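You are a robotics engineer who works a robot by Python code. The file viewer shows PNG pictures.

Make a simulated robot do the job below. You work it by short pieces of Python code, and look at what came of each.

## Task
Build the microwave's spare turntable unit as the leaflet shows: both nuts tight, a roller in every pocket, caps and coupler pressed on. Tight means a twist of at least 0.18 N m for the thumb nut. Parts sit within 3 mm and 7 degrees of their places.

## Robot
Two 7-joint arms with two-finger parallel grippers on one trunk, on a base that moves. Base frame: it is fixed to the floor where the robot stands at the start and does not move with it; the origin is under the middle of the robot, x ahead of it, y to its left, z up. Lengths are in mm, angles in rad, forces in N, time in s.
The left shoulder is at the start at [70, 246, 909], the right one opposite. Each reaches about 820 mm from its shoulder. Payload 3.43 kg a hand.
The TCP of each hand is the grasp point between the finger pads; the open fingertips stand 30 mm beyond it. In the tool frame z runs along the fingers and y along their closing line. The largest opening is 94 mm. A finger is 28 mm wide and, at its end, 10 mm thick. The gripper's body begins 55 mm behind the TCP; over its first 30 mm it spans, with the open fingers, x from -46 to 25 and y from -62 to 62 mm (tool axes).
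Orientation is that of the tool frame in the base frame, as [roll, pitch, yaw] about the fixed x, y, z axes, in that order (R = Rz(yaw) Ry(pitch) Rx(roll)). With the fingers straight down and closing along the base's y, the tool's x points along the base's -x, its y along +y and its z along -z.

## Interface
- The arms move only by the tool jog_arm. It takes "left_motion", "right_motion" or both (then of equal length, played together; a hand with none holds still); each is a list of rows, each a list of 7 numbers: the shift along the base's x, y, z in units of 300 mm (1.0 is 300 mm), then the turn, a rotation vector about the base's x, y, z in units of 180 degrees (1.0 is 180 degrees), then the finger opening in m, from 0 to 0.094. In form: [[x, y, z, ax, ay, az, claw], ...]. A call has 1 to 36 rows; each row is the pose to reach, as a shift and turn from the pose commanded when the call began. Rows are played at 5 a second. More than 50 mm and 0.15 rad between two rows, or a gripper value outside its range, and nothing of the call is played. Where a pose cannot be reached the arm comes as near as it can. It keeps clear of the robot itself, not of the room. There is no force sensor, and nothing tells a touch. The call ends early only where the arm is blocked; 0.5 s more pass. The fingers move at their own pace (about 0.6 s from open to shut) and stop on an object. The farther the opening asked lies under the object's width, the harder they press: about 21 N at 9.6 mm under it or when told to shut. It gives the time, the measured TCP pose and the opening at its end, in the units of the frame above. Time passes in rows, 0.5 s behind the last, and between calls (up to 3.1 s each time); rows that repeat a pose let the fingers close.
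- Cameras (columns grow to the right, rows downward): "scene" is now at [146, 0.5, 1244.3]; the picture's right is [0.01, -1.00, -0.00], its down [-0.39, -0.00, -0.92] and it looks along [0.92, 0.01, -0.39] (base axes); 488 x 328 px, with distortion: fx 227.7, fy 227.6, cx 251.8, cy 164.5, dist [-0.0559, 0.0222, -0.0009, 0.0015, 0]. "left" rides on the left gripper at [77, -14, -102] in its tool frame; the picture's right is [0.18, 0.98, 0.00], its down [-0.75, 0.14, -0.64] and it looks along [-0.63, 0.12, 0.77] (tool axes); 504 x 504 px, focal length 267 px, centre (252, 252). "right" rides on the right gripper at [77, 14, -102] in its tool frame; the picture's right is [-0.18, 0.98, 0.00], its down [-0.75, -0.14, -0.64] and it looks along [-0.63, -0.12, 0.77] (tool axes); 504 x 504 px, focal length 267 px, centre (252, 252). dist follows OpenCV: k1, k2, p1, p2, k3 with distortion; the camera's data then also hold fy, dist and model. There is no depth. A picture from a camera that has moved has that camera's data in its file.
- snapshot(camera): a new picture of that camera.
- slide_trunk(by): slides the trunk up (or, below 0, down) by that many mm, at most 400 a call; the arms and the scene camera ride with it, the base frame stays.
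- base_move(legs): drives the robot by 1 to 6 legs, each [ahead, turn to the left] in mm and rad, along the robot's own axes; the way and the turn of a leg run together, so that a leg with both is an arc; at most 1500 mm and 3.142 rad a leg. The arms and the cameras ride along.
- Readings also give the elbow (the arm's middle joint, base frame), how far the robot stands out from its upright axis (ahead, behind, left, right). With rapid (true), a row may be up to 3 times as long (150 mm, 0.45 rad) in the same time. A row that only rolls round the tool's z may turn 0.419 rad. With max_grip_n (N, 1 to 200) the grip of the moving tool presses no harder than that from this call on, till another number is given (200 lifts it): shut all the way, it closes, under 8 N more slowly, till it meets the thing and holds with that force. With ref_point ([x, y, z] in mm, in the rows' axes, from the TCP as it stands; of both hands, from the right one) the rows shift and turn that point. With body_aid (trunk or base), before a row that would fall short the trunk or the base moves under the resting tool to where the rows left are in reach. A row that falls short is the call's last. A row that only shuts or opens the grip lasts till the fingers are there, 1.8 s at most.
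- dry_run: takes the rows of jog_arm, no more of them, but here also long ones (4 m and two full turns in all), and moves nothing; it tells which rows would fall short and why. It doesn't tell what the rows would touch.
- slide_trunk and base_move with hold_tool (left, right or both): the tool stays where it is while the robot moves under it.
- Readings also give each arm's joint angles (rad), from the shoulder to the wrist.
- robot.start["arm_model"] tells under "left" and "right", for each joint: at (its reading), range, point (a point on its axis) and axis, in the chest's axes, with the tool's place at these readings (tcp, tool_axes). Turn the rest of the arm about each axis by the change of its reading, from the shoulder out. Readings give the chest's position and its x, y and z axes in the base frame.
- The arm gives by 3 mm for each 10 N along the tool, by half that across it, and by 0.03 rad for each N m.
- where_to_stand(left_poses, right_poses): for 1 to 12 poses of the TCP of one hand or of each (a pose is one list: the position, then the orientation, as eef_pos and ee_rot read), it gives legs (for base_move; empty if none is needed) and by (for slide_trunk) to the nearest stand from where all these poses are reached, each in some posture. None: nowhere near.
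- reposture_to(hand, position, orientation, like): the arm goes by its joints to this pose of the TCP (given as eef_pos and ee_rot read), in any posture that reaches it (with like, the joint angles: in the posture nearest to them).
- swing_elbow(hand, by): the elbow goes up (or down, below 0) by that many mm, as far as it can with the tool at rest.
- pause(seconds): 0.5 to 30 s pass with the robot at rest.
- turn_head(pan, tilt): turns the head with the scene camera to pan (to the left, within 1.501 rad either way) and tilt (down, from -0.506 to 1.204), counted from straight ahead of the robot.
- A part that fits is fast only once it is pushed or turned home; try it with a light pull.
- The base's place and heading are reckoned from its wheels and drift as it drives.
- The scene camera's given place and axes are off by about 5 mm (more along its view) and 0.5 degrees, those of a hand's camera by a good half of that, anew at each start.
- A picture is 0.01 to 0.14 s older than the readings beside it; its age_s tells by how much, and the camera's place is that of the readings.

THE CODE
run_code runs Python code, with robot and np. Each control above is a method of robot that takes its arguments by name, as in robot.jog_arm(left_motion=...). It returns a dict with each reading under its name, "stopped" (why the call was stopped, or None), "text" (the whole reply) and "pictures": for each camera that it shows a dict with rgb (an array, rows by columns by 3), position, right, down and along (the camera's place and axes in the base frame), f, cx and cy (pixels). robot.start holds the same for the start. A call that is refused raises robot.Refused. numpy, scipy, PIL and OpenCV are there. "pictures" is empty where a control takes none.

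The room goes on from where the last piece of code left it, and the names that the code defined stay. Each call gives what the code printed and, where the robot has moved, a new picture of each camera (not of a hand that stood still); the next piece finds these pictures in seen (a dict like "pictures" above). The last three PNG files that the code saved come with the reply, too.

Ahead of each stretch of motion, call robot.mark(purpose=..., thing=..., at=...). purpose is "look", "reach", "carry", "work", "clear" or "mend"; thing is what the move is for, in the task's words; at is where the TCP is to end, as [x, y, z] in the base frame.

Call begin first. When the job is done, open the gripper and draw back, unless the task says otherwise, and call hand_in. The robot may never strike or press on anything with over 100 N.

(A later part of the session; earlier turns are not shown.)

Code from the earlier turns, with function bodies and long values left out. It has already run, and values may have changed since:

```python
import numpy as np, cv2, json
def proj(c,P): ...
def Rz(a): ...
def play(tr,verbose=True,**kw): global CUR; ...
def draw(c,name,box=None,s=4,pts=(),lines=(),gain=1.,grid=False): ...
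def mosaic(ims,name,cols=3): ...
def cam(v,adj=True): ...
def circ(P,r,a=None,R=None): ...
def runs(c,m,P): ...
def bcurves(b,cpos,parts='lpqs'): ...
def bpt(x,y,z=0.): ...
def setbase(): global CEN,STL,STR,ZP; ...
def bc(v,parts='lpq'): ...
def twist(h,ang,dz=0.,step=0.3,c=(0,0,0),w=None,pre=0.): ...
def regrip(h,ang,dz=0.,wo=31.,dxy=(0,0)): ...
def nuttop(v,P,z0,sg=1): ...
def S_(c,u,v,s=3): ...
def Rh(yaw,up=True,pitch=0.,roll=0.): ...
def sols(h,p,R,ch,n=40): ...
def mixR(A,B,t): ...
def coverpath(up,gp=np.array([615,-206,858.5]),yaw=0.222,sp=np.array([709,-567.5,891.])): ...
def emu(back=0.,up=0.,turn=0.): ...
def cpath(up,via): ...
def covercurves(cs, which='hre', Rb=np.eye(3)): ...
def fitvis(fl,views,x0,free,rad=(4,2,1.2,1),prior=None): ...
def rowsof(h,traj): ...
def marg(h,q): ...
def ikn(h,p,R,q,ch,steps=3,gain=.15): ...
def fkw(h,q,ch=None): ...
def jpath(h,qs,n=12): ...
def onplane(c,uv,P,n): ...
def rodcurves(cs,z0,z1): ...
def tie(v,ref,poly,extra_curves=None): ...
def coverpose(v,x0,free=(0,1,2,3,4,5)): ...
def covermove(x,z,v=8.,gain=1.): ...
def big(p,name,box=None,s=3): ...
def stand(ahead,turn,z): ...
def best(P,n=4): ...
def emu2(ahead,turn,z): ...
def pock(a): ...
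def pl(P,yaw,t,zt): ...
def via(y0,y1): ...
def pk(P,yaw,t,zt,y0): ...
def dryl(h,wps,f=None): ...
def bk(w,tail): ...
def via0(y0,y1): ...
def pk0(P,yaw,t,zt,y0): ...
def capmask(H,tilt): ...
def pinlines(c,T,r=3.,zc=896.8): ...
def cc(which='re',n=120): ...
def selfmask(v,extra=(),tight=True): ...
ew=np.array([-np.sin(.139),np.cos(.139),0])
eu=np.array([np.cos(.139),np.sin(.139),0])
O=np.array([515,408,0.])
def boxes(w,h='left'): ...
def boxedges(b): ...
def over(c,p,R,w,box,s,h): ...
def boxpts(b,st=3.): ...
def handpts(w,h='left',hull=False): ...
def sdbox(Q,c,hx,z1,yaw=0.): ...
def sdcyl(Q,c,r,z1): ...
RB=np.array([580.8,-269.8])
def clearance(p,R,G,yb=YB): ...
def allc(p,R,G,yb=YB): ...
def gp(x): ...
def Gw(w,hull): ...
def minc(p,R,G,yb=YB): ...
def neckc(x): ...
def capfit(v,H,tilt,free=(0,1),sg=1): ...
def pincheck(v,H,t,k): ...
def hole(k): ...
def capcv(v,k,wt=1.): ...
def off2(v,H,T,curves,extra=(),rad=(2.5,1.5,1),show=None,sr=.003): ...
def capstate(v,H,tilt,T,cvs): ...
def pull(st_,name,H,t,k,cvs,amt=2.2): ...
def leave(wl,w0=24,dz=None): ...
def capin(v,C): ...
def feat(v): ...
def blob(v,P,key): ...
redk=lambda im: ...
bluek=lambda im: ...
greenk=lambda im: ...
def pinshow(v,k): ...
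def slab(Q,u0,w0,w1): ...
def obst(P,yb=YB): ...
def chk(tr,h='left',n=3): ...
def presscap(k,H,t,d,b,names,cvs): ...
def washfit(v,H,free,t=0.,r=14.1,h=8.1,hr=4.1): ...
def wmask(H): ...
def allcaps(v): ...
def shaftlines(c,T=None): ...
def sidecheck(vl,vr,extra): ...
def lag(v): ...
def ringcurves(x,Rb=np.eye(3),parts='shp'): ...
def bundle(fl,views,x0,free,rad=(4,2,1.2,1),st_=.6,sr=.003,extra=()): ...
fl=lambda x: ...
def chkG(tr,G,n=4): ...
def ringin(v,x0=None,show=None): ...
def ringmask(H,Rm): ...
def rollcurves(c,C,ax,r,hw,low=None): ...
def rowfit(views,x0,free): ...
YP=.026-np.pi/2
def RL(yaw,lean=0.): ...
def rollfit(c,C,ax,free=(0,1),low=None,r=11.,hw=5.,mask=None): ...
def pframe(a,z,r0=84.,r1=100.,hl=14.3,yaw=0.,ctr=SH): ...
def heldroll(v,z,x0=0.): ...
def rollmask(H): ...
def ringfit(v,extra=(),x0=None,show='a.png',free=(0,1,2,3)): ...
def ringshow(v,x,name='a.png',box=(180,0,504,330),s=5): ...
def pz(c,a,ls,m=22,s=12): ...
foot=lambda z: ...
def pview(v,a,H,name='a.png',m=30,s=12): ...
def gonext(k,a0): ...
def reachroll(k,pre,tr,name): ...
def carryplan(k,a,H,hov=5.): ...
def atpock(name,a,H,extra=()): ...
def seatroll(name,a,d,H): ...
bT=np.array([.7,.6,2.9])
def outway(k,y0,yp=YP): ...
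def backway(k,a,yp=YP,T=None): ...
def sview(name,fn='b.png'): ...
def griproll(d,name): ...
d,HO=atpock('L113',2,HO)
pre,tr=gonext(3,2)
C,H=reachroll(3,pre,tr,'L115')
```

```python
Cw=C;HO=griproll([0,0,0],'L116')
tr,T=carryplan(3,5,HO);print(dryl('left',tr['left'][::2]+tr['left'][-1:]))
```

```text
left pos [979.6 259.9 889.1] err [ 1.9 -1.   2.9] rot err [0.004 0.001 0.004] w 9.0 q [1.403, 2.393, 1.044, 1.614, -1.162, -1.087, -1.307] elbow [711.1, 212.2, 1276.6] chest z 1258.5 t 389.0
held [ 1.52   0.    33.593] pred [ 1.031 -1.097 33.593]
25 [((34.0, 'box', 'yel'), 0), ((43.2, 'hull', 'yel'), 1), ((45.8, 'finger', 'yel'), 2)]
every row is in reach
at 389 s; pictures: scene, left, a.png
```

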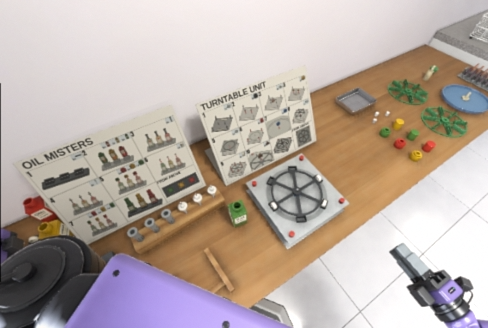

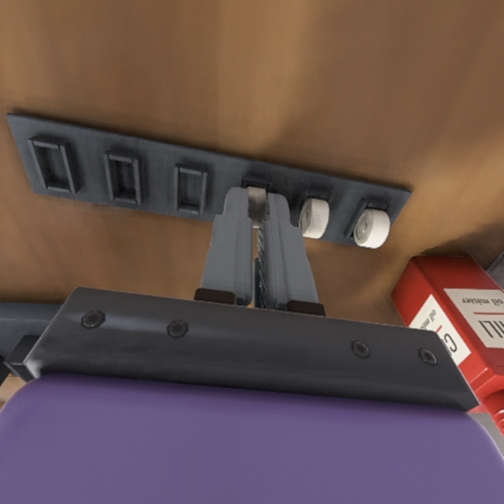

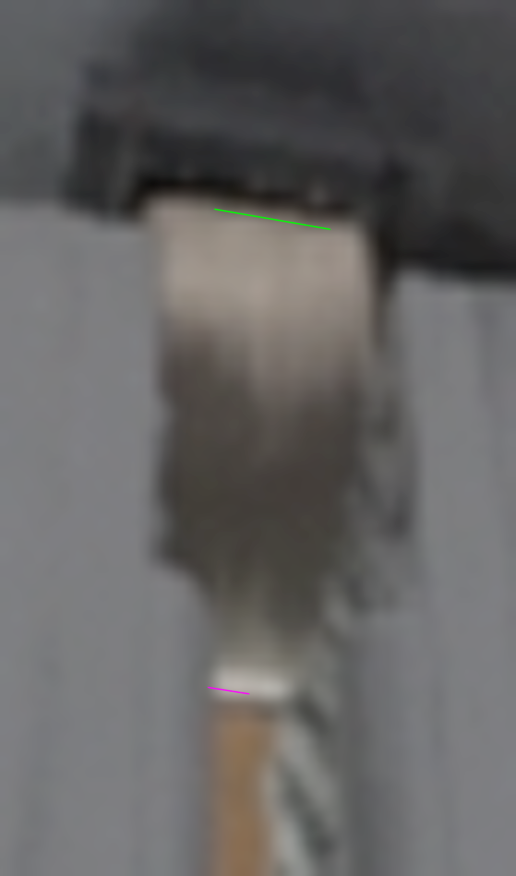

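```python
robot.mark(purpose='carry',thing='roller',at=[*pock(5).round(0),942])
play(tr);d,HO=atpock('L117',5,HO)
```

```text
left pos [ 912.5 -496.   959.7] err [ 1.5 -1.6  4.5] rot err [0.005 0.    0.002] w 8.9 q [1.08, 0.517, 1.887, 1.573, -1.335, -1.991, 1.506] elbow [947.9, -163.6, 1142.2] chest z 1260.3 t 394.4
held [ 1.666  0.    33.593]
L117 track [-0.39  0.45  0.01  0.01 -2.92  4.35] 137 adj-cmd [ 0.96 -1.26  4.34] to go [  0.88   0.54 -17.94]
rms 0.391 med 0.183
ring [ 838.234 -549.211] 0.13493105957121876 pocket by ring - model [-0.831  0.803]
at 394 s; pictures: scene, left, a.png
```

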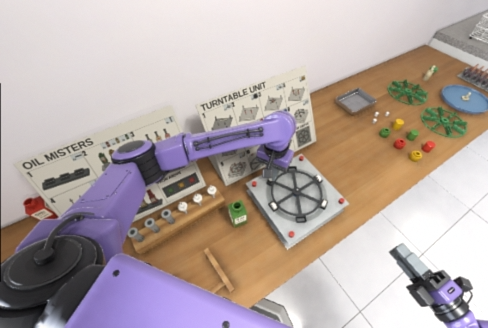

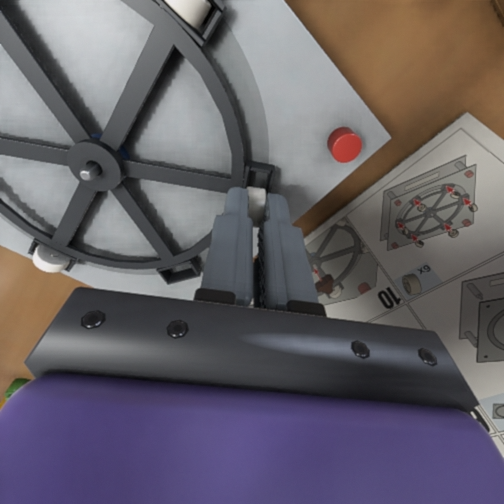

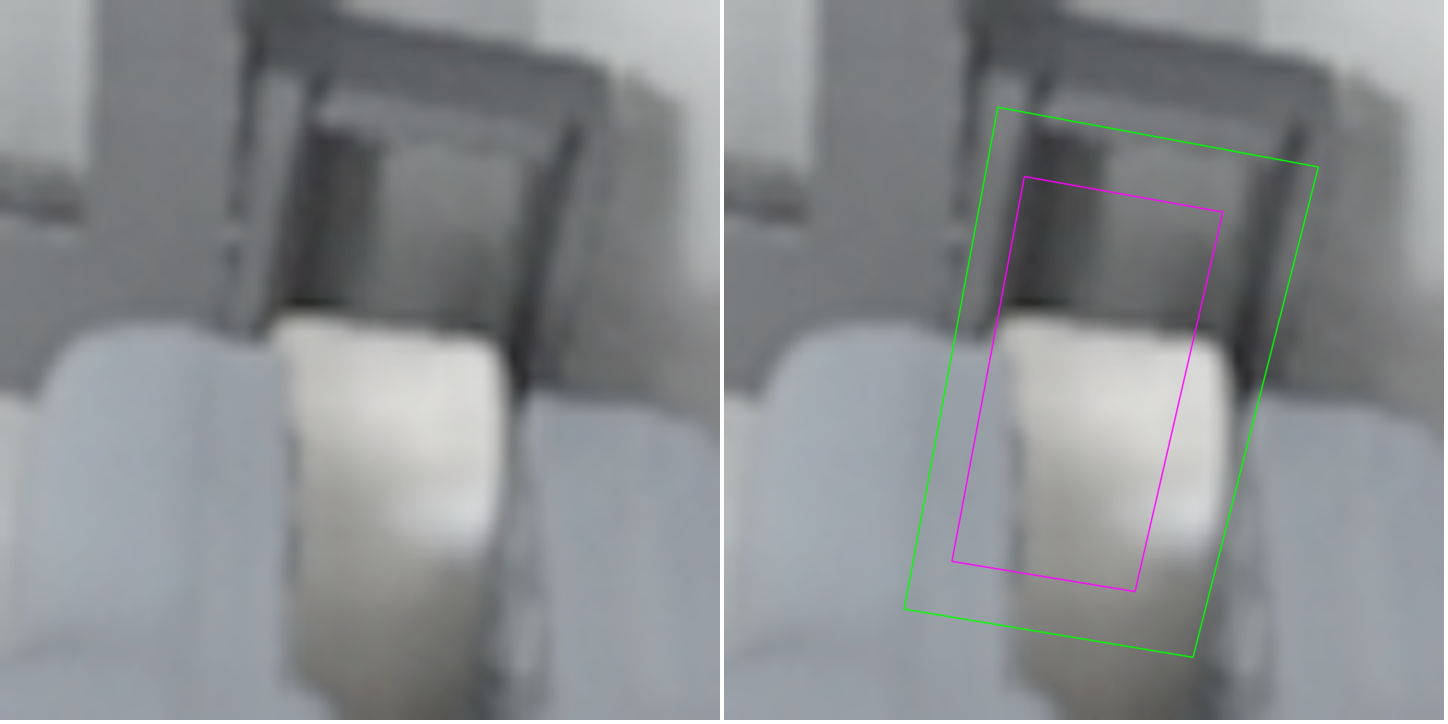

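```python
seatroll('L118',5,np.array([.1,1.3,-17.0]),HO)
pre,tr=gonext(4,5);print(len(tr['left']),chk(tr));print(dryl('left',tr['left'][::2]+tr['left'][-1:]))
```

```text
left pos [ 912.  -494.3  940.5] err [ 0.9 -1.2  2.3] rot err [0.003 0.001 0.004] w 8.9 q [1.038, 0.513, 1.894, 1.559, -1.386, -1.962, 1.477] elbow [943.6, -159.7, 1133.1] chest z 1260.8 t 395.7
L118 track [ 0.04  0.5   1.66 -0.61 -4.2   3.07] 125 adj-cmd [ 0.98 -0.6   3.84] to go [ 0.71 -1.4  -0.44]
[-0.09   0.    33.593]
25 [((28.9, 'box', 'yel'), 24), ((29.3, 'box', 'yel'), 23), ((29.8, 'finger', 'yel'), 18)]
every row is in reach
at 396 s; pictures: scene, left, a.png
```

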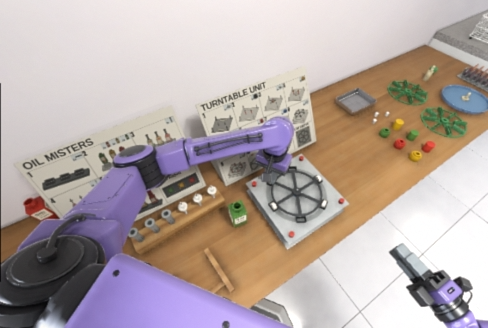

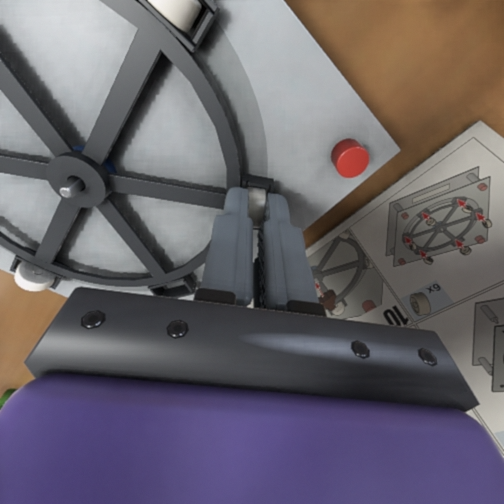

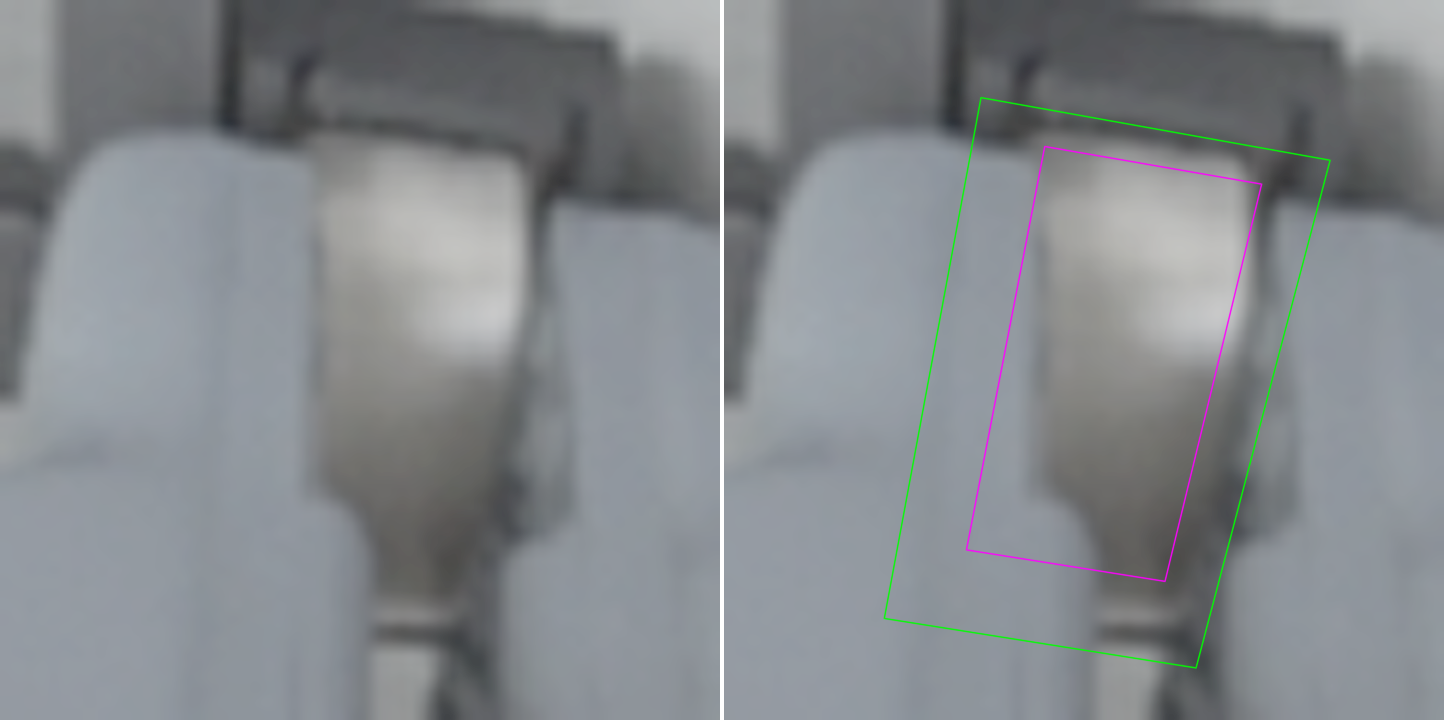

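```python
C,H=reachroll(4,pre,tr,'L119');sview('S21')
```

```text
left pos [1014.   261.2  888.6] err [ 0.3 -0.6  2.4] rot err [0.003 0.002 0.004] w 21.5 q [1.571, 2.337, 1.042, 1.497, -1.192, -1.227, -1.267] elbow [727.7, 211.5, 1247.9] chest z 1261.1 t 401.7
roller [1014.024  262.99   855.5  ] x [0.167 0.539 0.    0.   ] in tool [ 1.63   0.28  33.078]
at 402 s; pictures: scene, left, a.png, b.png
```

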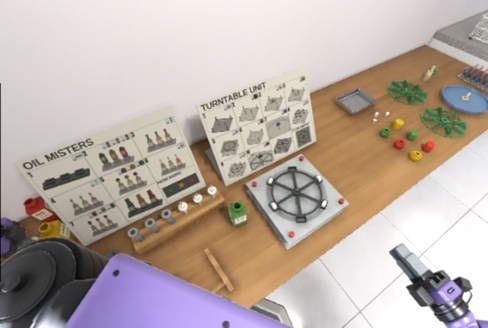

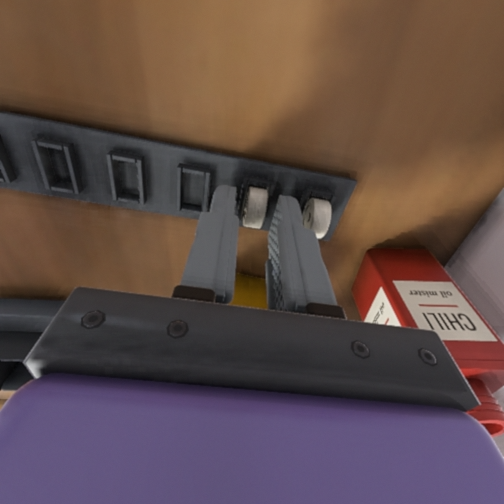

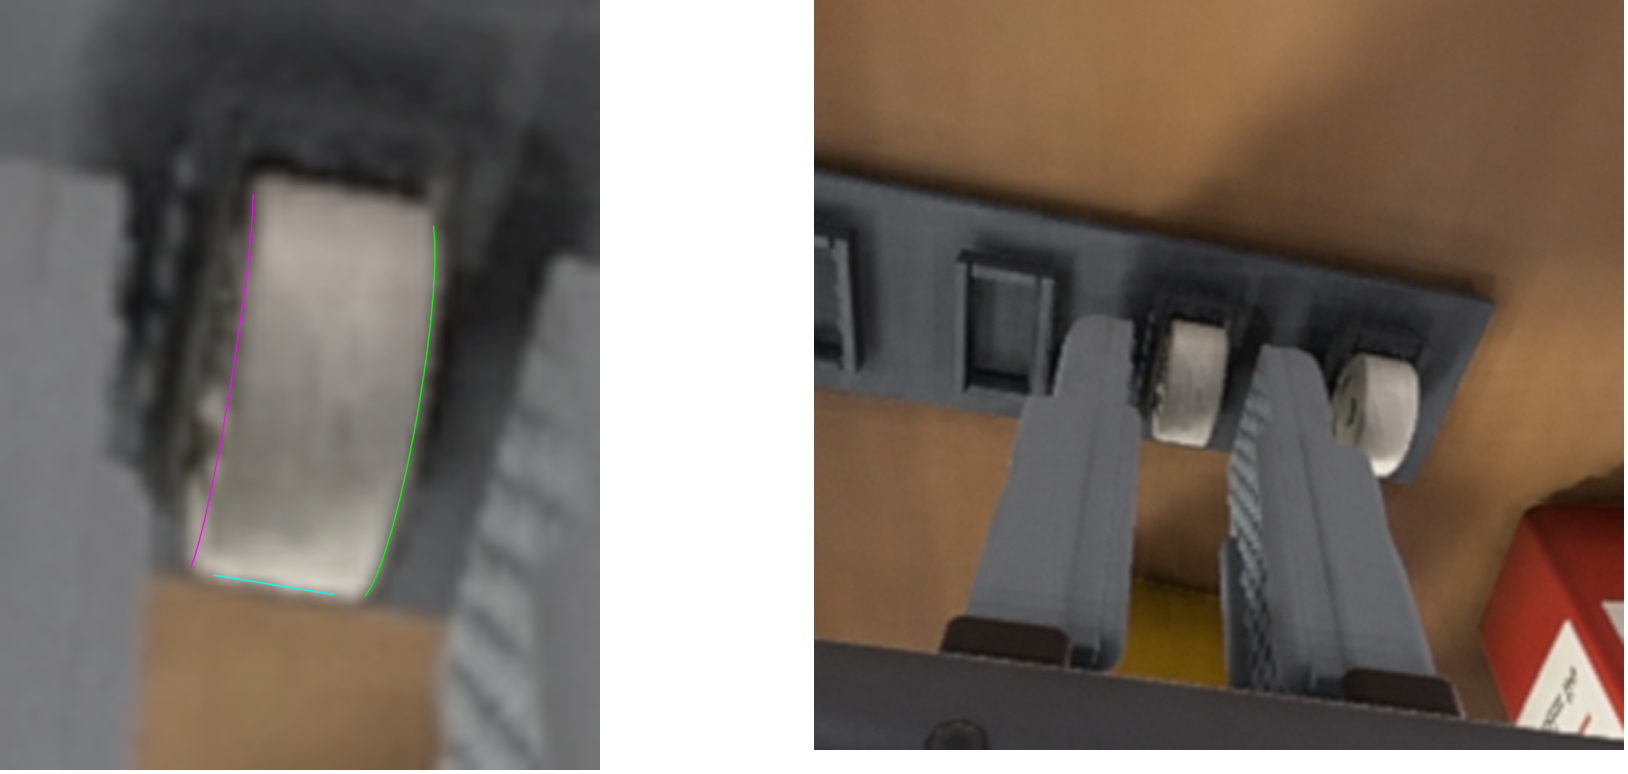

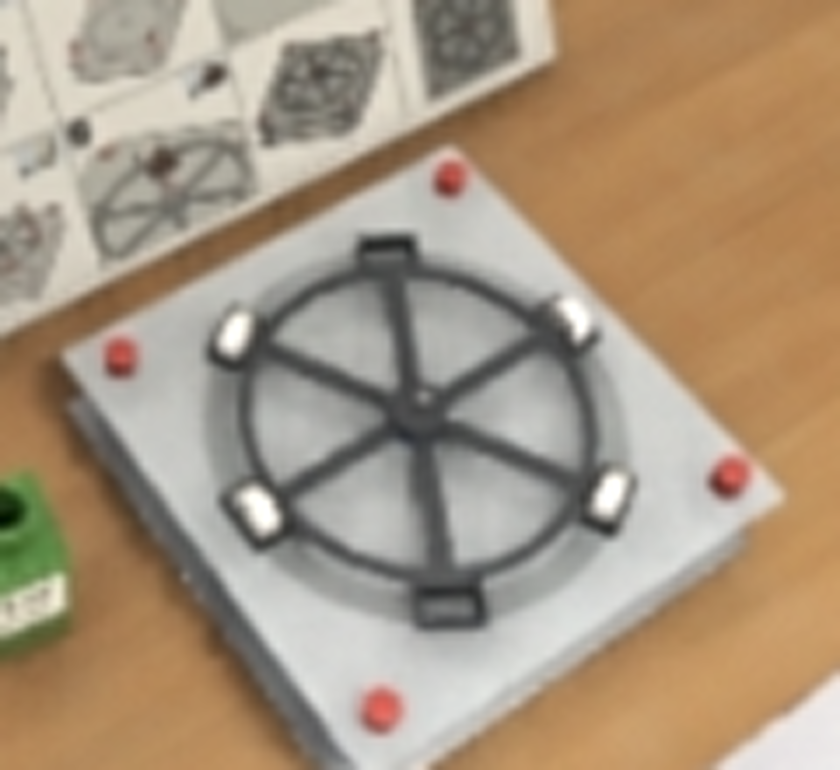

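```python
Cw=C;HO=griproll([0,0,0],'L120')
tr,T=carryplan(4,1,HO);print(dryl('left',tr['left'][::2]+tr['left'][-1:]))
```

```text
left pos [1014.   261.2  888.6] err [ 0.3 -0.6  2.4] rot err [0.003 0.002 0.004] w 9.2 q [1.569, 2.337, 1.042, 1.496, -1.192, -1.227, -1.267] elbow [727.7, 211.5, 1247.9] chest z 1261.1 t 402.2
held [ 1.712  0.    33.075] pred [ 1.622  0.282 33.075]
27 [((30.4, 'box', 'yel'), 0), ((39.2, 'box', 'yel'), 1), ((42.8, 'finger', 'yel'), 4)]
every row is in reach
at 402 s; pictures: scene, left, a.png
```

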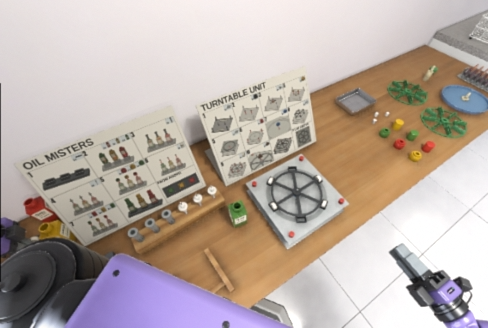

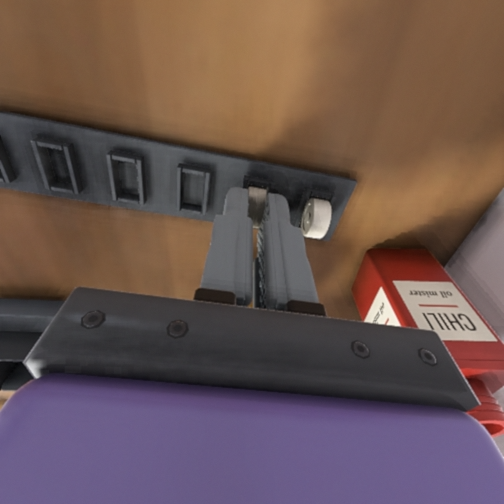

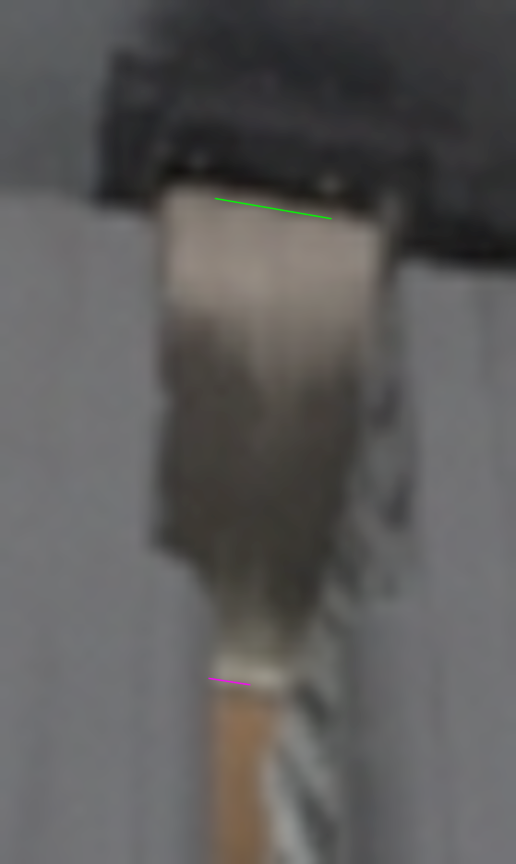

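```python
robot.mark(purpose='carry',thing='roller',at=[*pock(1).round(0),941])
play(tr);d,HO=atpock('L121',1,HO)
```

```text
left pos [ 751.7 -516.7  957.1] err [ 0.3 -0.9  2.4] rot err [0.001 0.001 0.007] w 9.1 q [1.035, 0.271, 1.794, 1.707, -1.363, -2.091, 0.888] elbow [907.5, -222.3, 1120.7] chest z 1260.3 t 408.0
held [ 1.939  0.    33.075]
L121 track [1.81 0.03 0.93 2.75 0.65 4.08] 169 adj-cmd [ 2.09 -1.02  3.21] to go [ -0.27   0.17 -16.82]
rms 0.378 med 0.186
ring [ 839.135 -549.576] 0.1346508711184442 pocket by ring - model [ 0.142 -0.001]
at 408 s; pictures: scene, left, a.png
```

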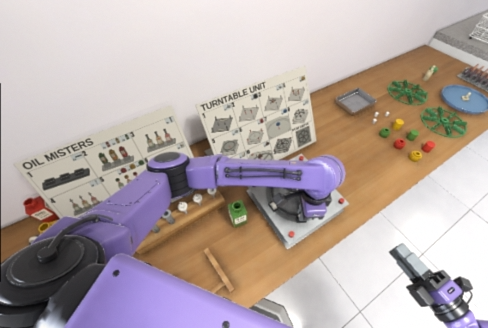

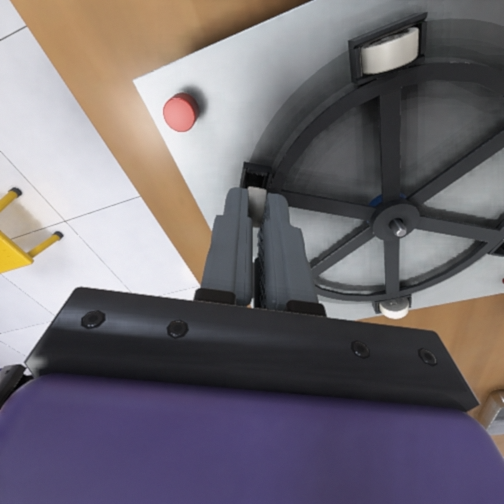

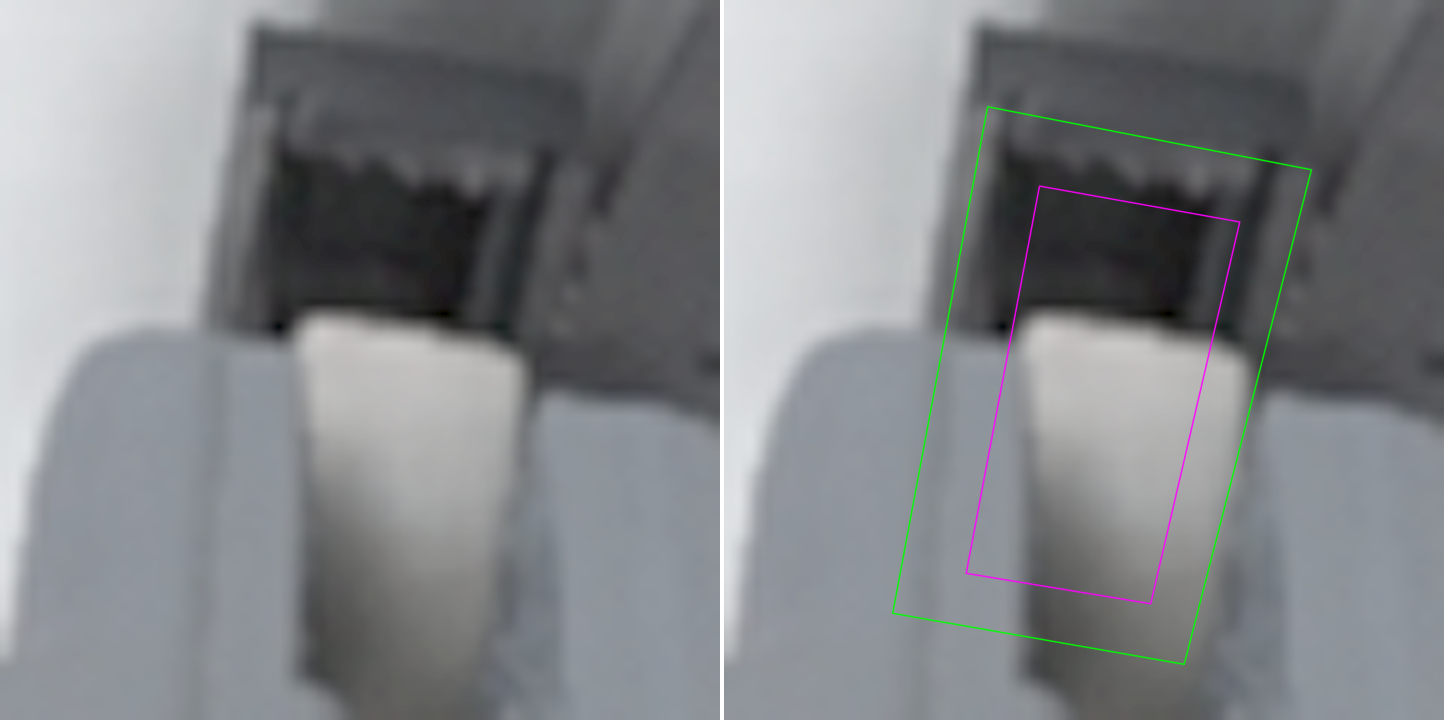

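```python
seatroll('L122',1,np.array([-.45,.25,-16.2]),HO)
pre,tr=gonext(5,1);print(len(tr['left']),chk(tr,n=5));print(dryl('left',tr['left'][::2]+tr['left'][-1:]))
print({k:(v if np.size(v)<40 else np.shape(v)) for k,v in obst.items()} if isinstance(obst,dict) else obst)
```

```text
left pos [ 752.6 -517.6  941.5] err [ 1.6 -2.1  3. ] rot err [0.001 0.001 0.007] w 9.1 q [1.002, 0.265, 1.791, 1.686, -1.414, -2.065, 0.859] elbow [904.1, -218.8, 1111.6] chest z 1259.9 t 409.4
L122 track [0.36 0.81 0.67 0.52 3.81 4.49] 144 adj-cmd [ 1.96 -1.24  3.56] to go [ 0.36  0.24 -0.96]
[ 1.76   0.    33.075]
27 [((13.1, 'body', 'red'), 26), ((15.3, 'body', 'red'), 25), ((19.7, 'body', 'red'), 24), ((25.5, 'finger', 'red'), 23), ((25.8, 'finger', 'leaf'), 18)]
every row is in reach
<function obst at 0x7f53e5d59800>
at 409 s; pictures: scene, left, a.png
```

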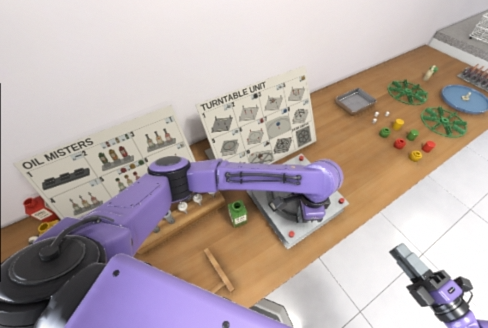

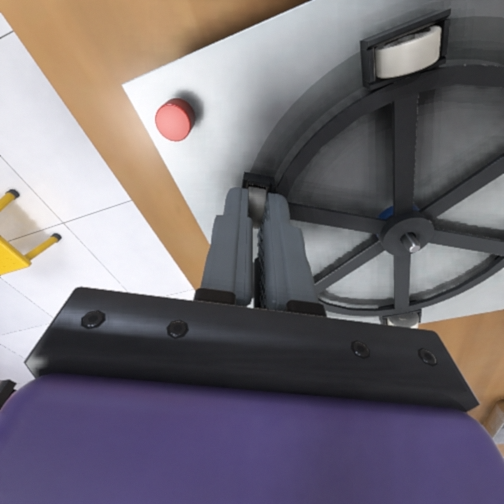

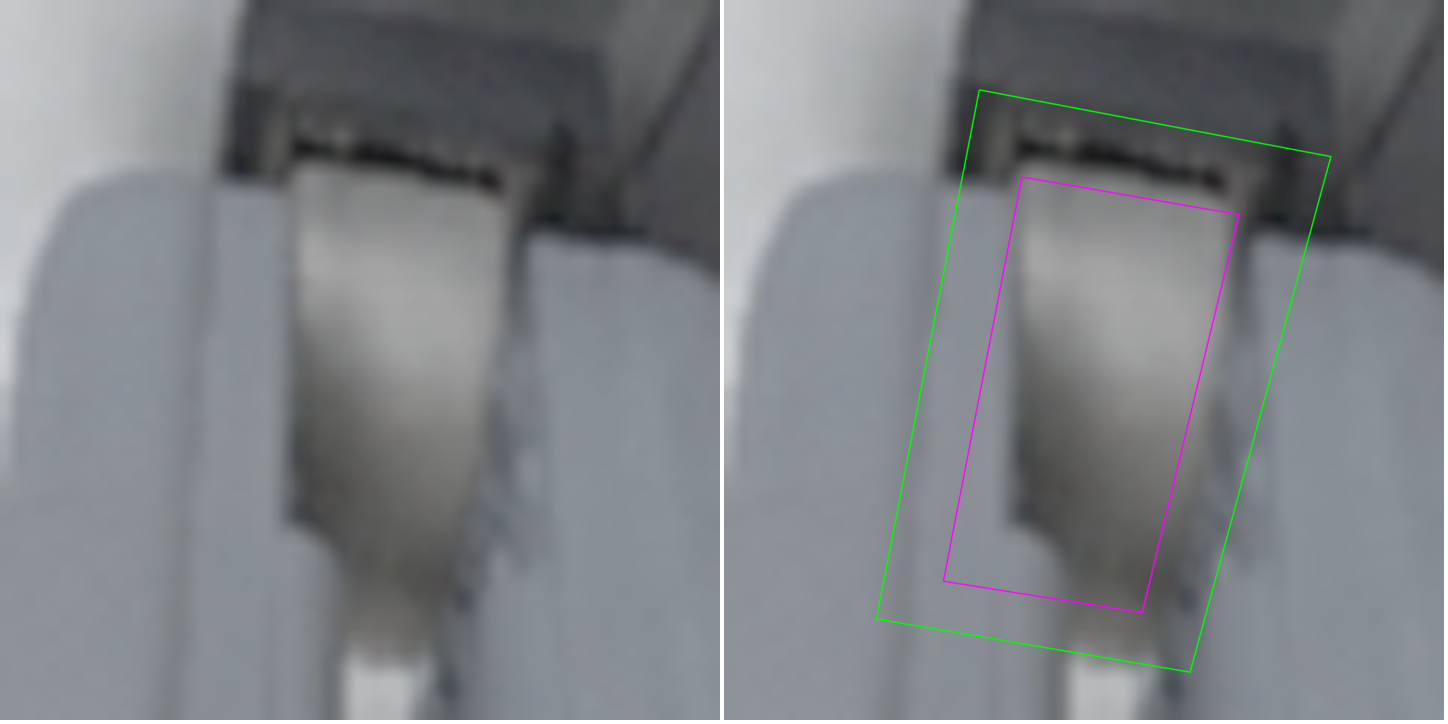

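```python
def w3(q,z): return np.r_[(O+q[0]*eu+q[1]*ew)[:2],z]
def botl(cq,hx,yw):
    cs=[cq+Rz(yw)[:2,:2]@[a*hx,b*hx] for a,b in((-1,-1),(1,-1),(1,1),(-1,1),(-1,-1))]
    L=[np.array([w3(q,z) for q in cs]) for z in(840.3,928.5)]+[np.array([w3(q,840.3),w3(q,928.5)]) for q in cs[:4]]+[circ(w3(cq,946.5),15)]
    return L
ims=[]
for v in ['L119','L115','L111']:
    c=cam(v);ims.append(draw(c,None,(300,200,504,480),3,lines=[proj(c,P) for P in botl(RB,23,.04)]))
mosaic(ims,'a.png',3)
p,R,w=tr['left'][-1];print(w3(RB,0),p,allc(p+bT,R,Gw(22,True)))
for ln in (0,-.06,-.1):
    print(ln,np.round(RL(YP,ln)[:,2],2))
```

```text
[1126.449  221.418    0.   ] [1049.689  262.783  886.2  ] [(15.8, 'body', 'red'), (15.8, 'hull', 'red'), (23.5, 'finger', 'red'), (34.2, 'box', 'yel'), (34.2, 'hull', 'yel'), (41.7, 'box', 'red')]
0 [ 0.  0. -1.]
-0.06 [ 0.06  0.   -1.  ]
-0.1 [ 0.1  0.  -1. ]
at 409 s; pictures: a.png
```

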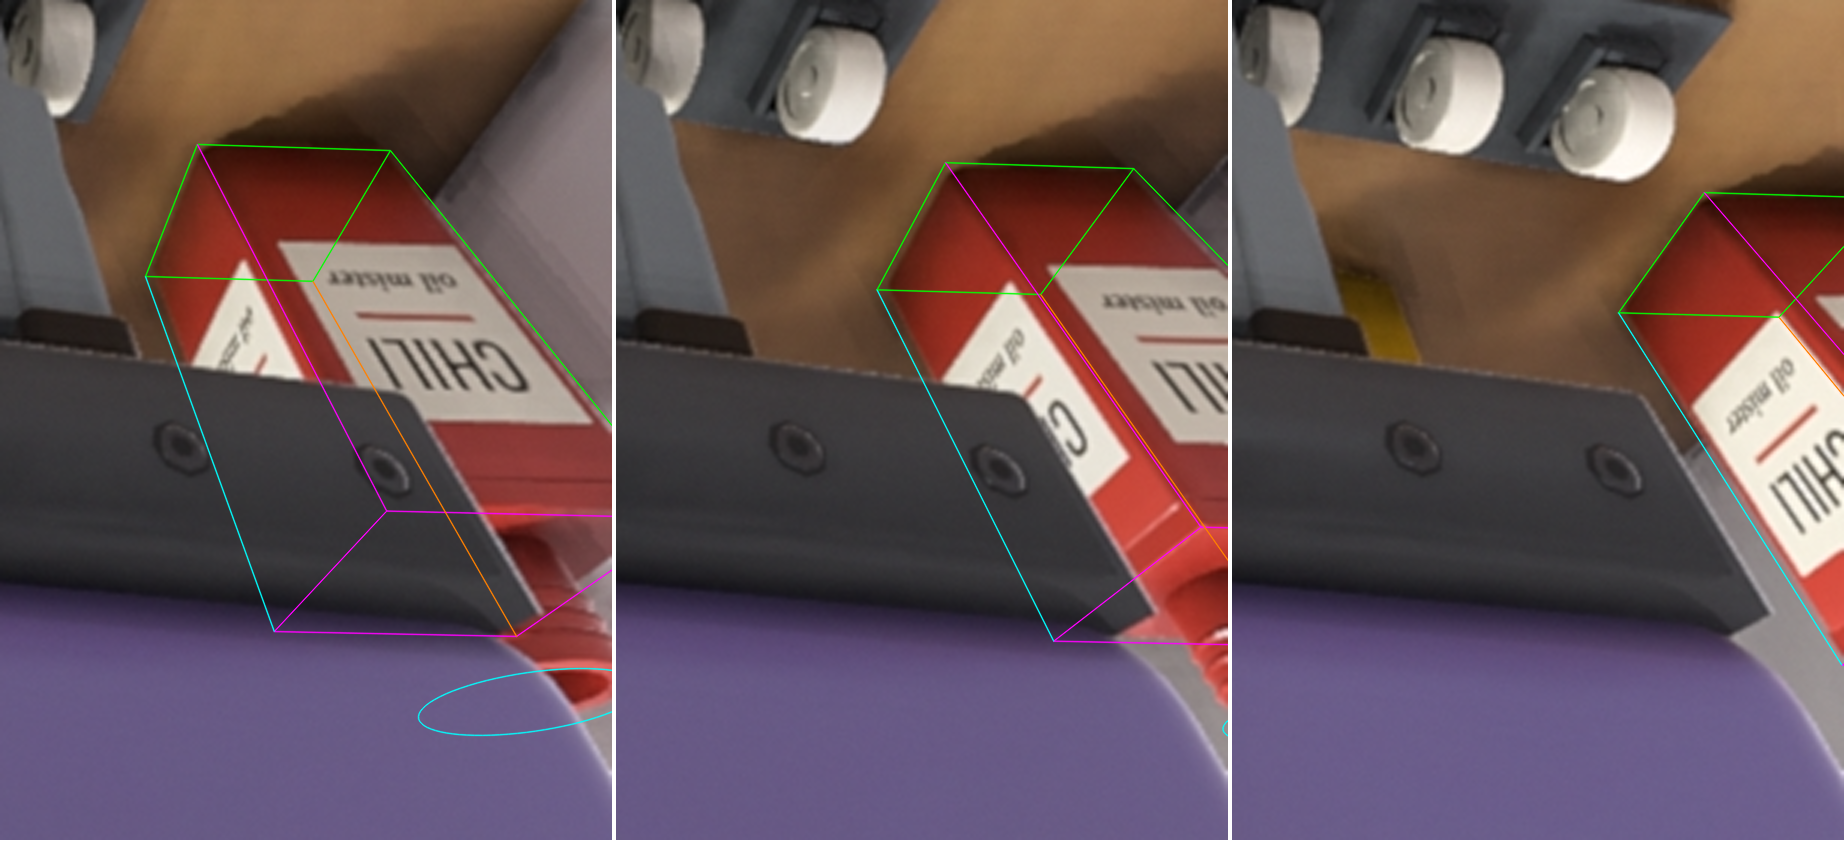

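```python
C,H=reachroll(5,pre,tr,'L123');sview('S22')
```

```text
left pos [1050.8  261.7  888.5] err [ 1.1 -1.1  2.3] rot err [0.005 0.001 0.   ] w 22.0 q [1.461, 2.171, 1.037, 1.361, -1.04, -1.147, -1.339] elbow [774.3, 205.7, 1260.4] chest z 1259.4 t 415.8
roller [1050.594  262.25   855.5  ] x [ 0.676 -1.152  0.     0.   ] in tool [ 0.295 -0.102 33.082]
at 416 s; pictures: scene, left, a.png, b.png
```

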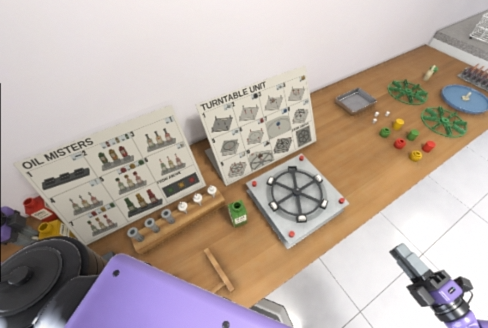

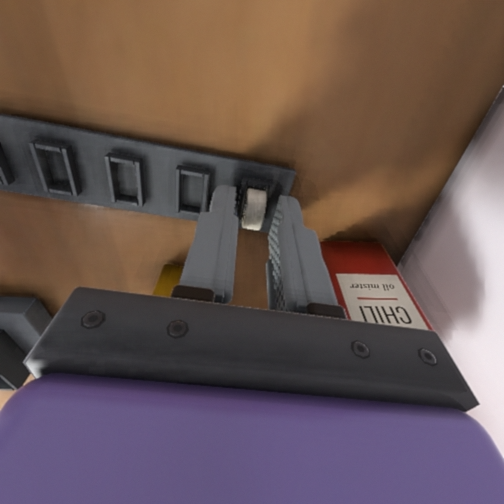

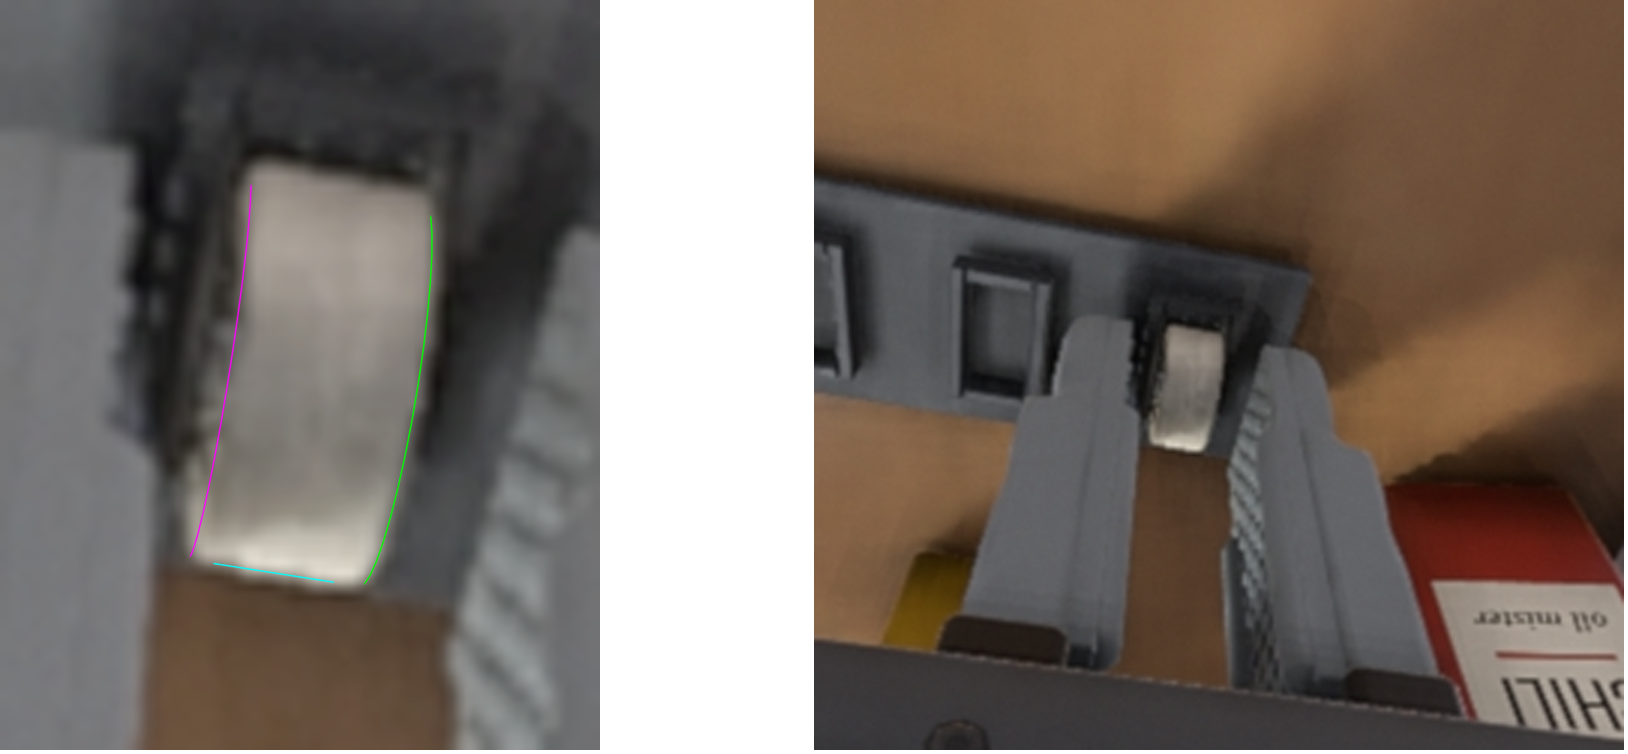

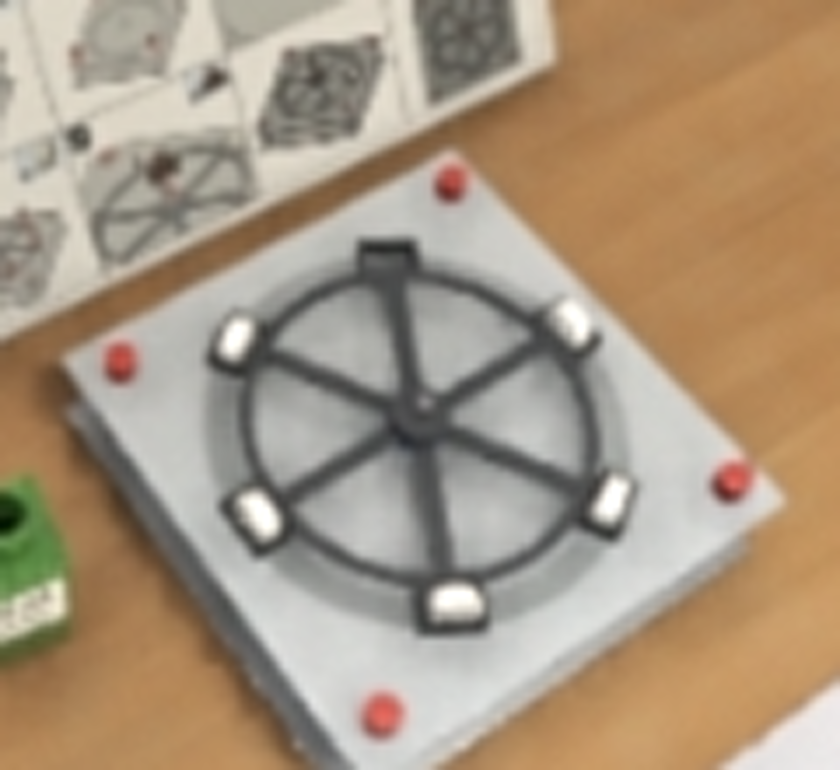

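```python
Cw=C;HO=griproll([0,0,0],'L124')
tr,T=carryplan(5,4,HO);print(chk(tr,n=8));print(dryl('left',tr['left'][::2]+tr['left'][-1:]))
```

```text
left pos [1050.7  261.8  888.4] err [ 1.  -1.   2.2] rot err [0.005 0.001 0.   ] w 8.9 q [1.461, 2.171, 1.035, 1.361, -1.042, -1.145, -1.339] elbow [774.3, 205.7, 1260.4] chest z 1259.4 t 416.4
held [ 0.633  0.    32.994] pred [ 0.185 -0.012 32.994]
27 [((19.5, 'body', 'red'), 0), ((28.8, 'body', 'red'), 1), ((42.3, 'finger', 'leaf'), 6)]
[((19.5, 'body', 'red'), 0), ((28.8, 'body', 'red'), 1), ((42.3, 'finger', 'leaf'), 6), ((42.3, 'finger', 'yel'), 4), ((45.7, 'finger', 'yel'), 5), ((46.9, 'finger', 'yel'), 3), ((48.3, 'finger', 'yel'), 2), ((51.7, 'finger', 'leaf'), 7)]
every row is in reach
at 416 s; pictures: scene, left, a.png
```

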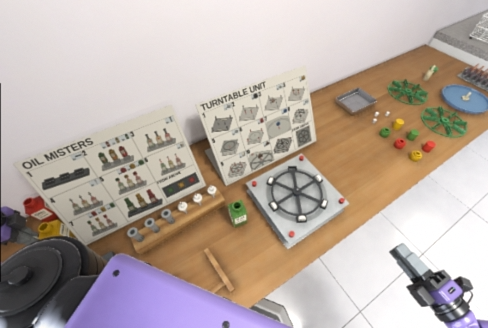

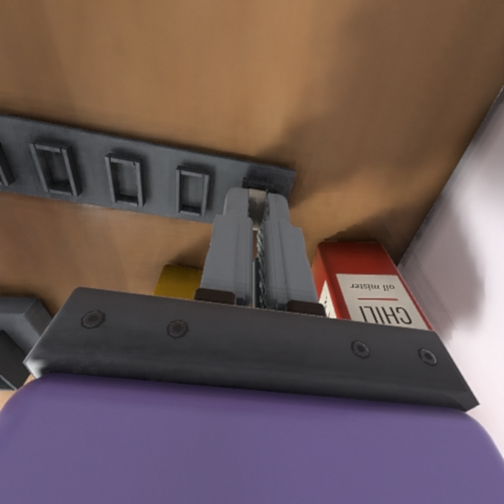

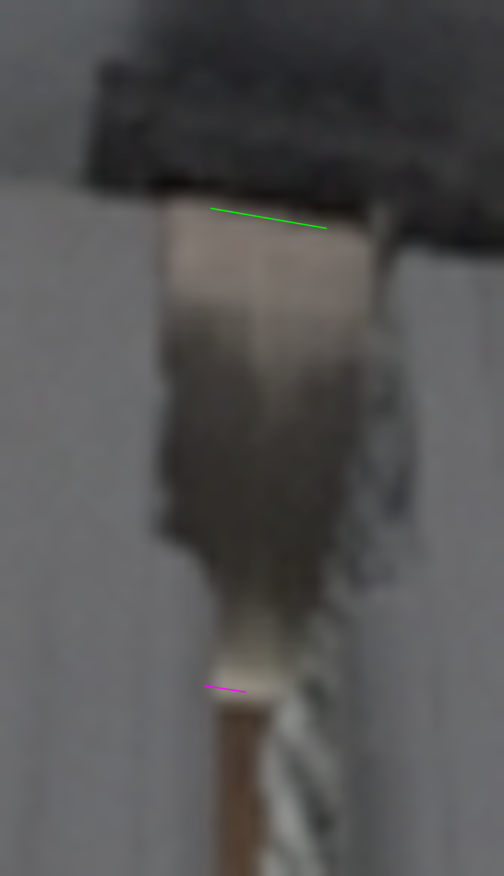

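```python
robot.mark(purpose='carry',thing='roller',at=[*pock(4).round(0),941])
play(tr);d,HO=atpock('L125',4,HO)
```

```text
left pos [ 923.8 -586.2  956.9] err [ 1.9 -1.2  2.3] rot err [ 0.003 -0.001  0.003] w 8.8 q [1.15, 0.176, 1.932, 1.063, -1.431, -1.953, 0.267] elbow [904.8, -252.6, 1149.4] chest z 1260.0 t 422.3
held [ 0.602  0.    32.994]
L125 track [ 0.46  0.07  0.42 -0.34  0.05  5.57] 113 adj-cmd [ 2.29 -1.34  2.54] to go [ -0.52   0.76 -16.14]
rms 0.31 med 0.202
ring [ 838.11 -549.03] 0.13775454295173573 pocket by ring - model [-0.59   1.259]
at 422 s; pictures: scene, left, a.png
```

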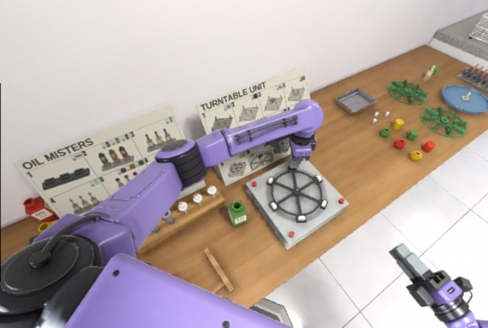

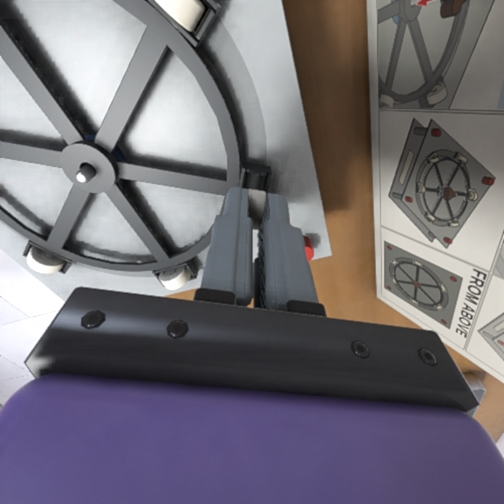

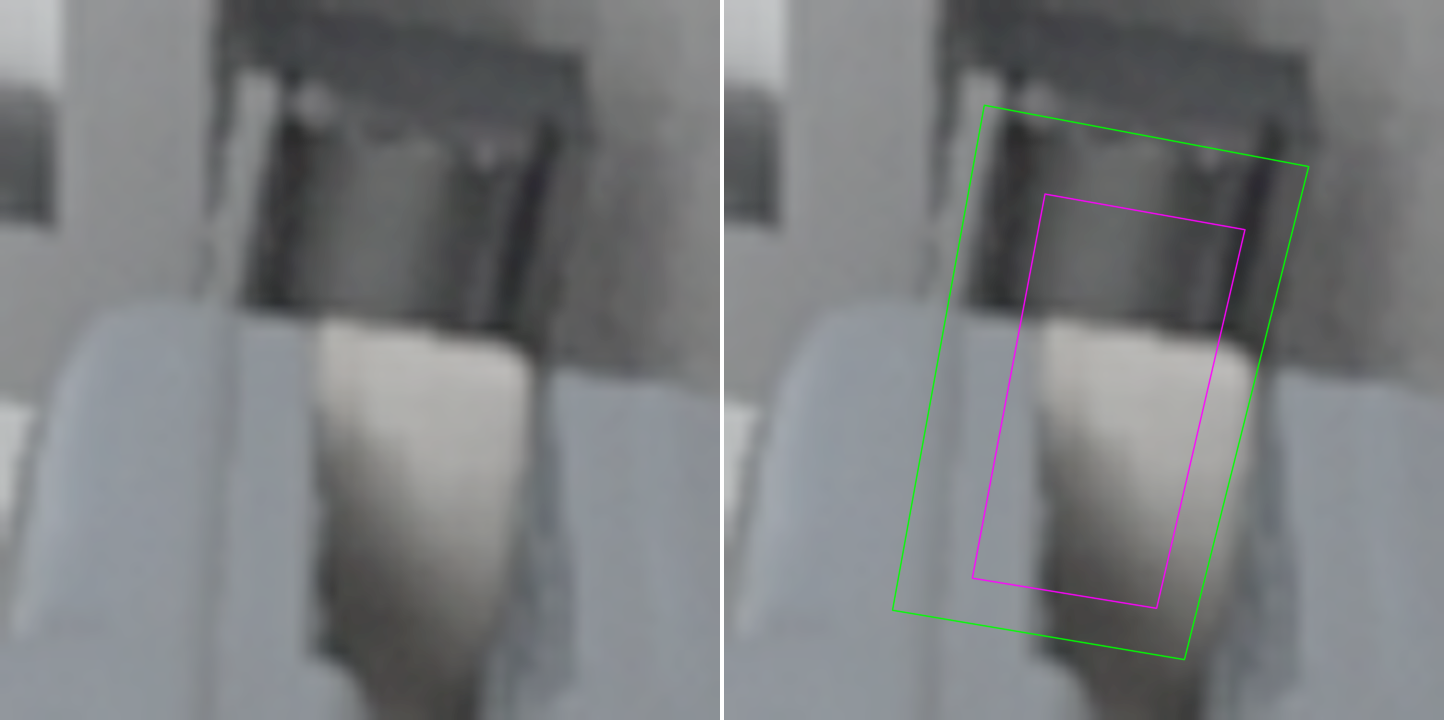

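```python
seatroll('L126',4,np.array([-.9,2.1,-15.9]),HO)
```

```text
left pos [ 922.5 -583.9  942. ] err [ 1.5 -1.   3.3] rot err [ 0.003 -0.001  0.003] w 8.8 q [1.133, 0.18, 1.913, 1.058, -1.454, -1.909, 0.244] elbow [901.2, -248.7, 1147.0] chest z 1260.0 t 423.6
L126 track [ 0.96  0.27 -0.   -0.22 -0.02  5.9 ] 108 adj-cmd [ 2.35 -0.68  3.17] to go [ 0.35 -1.97 -0.87]
[ 0.503  0.    32.994]
at 424 s; pictures: scene, left, a.png
```

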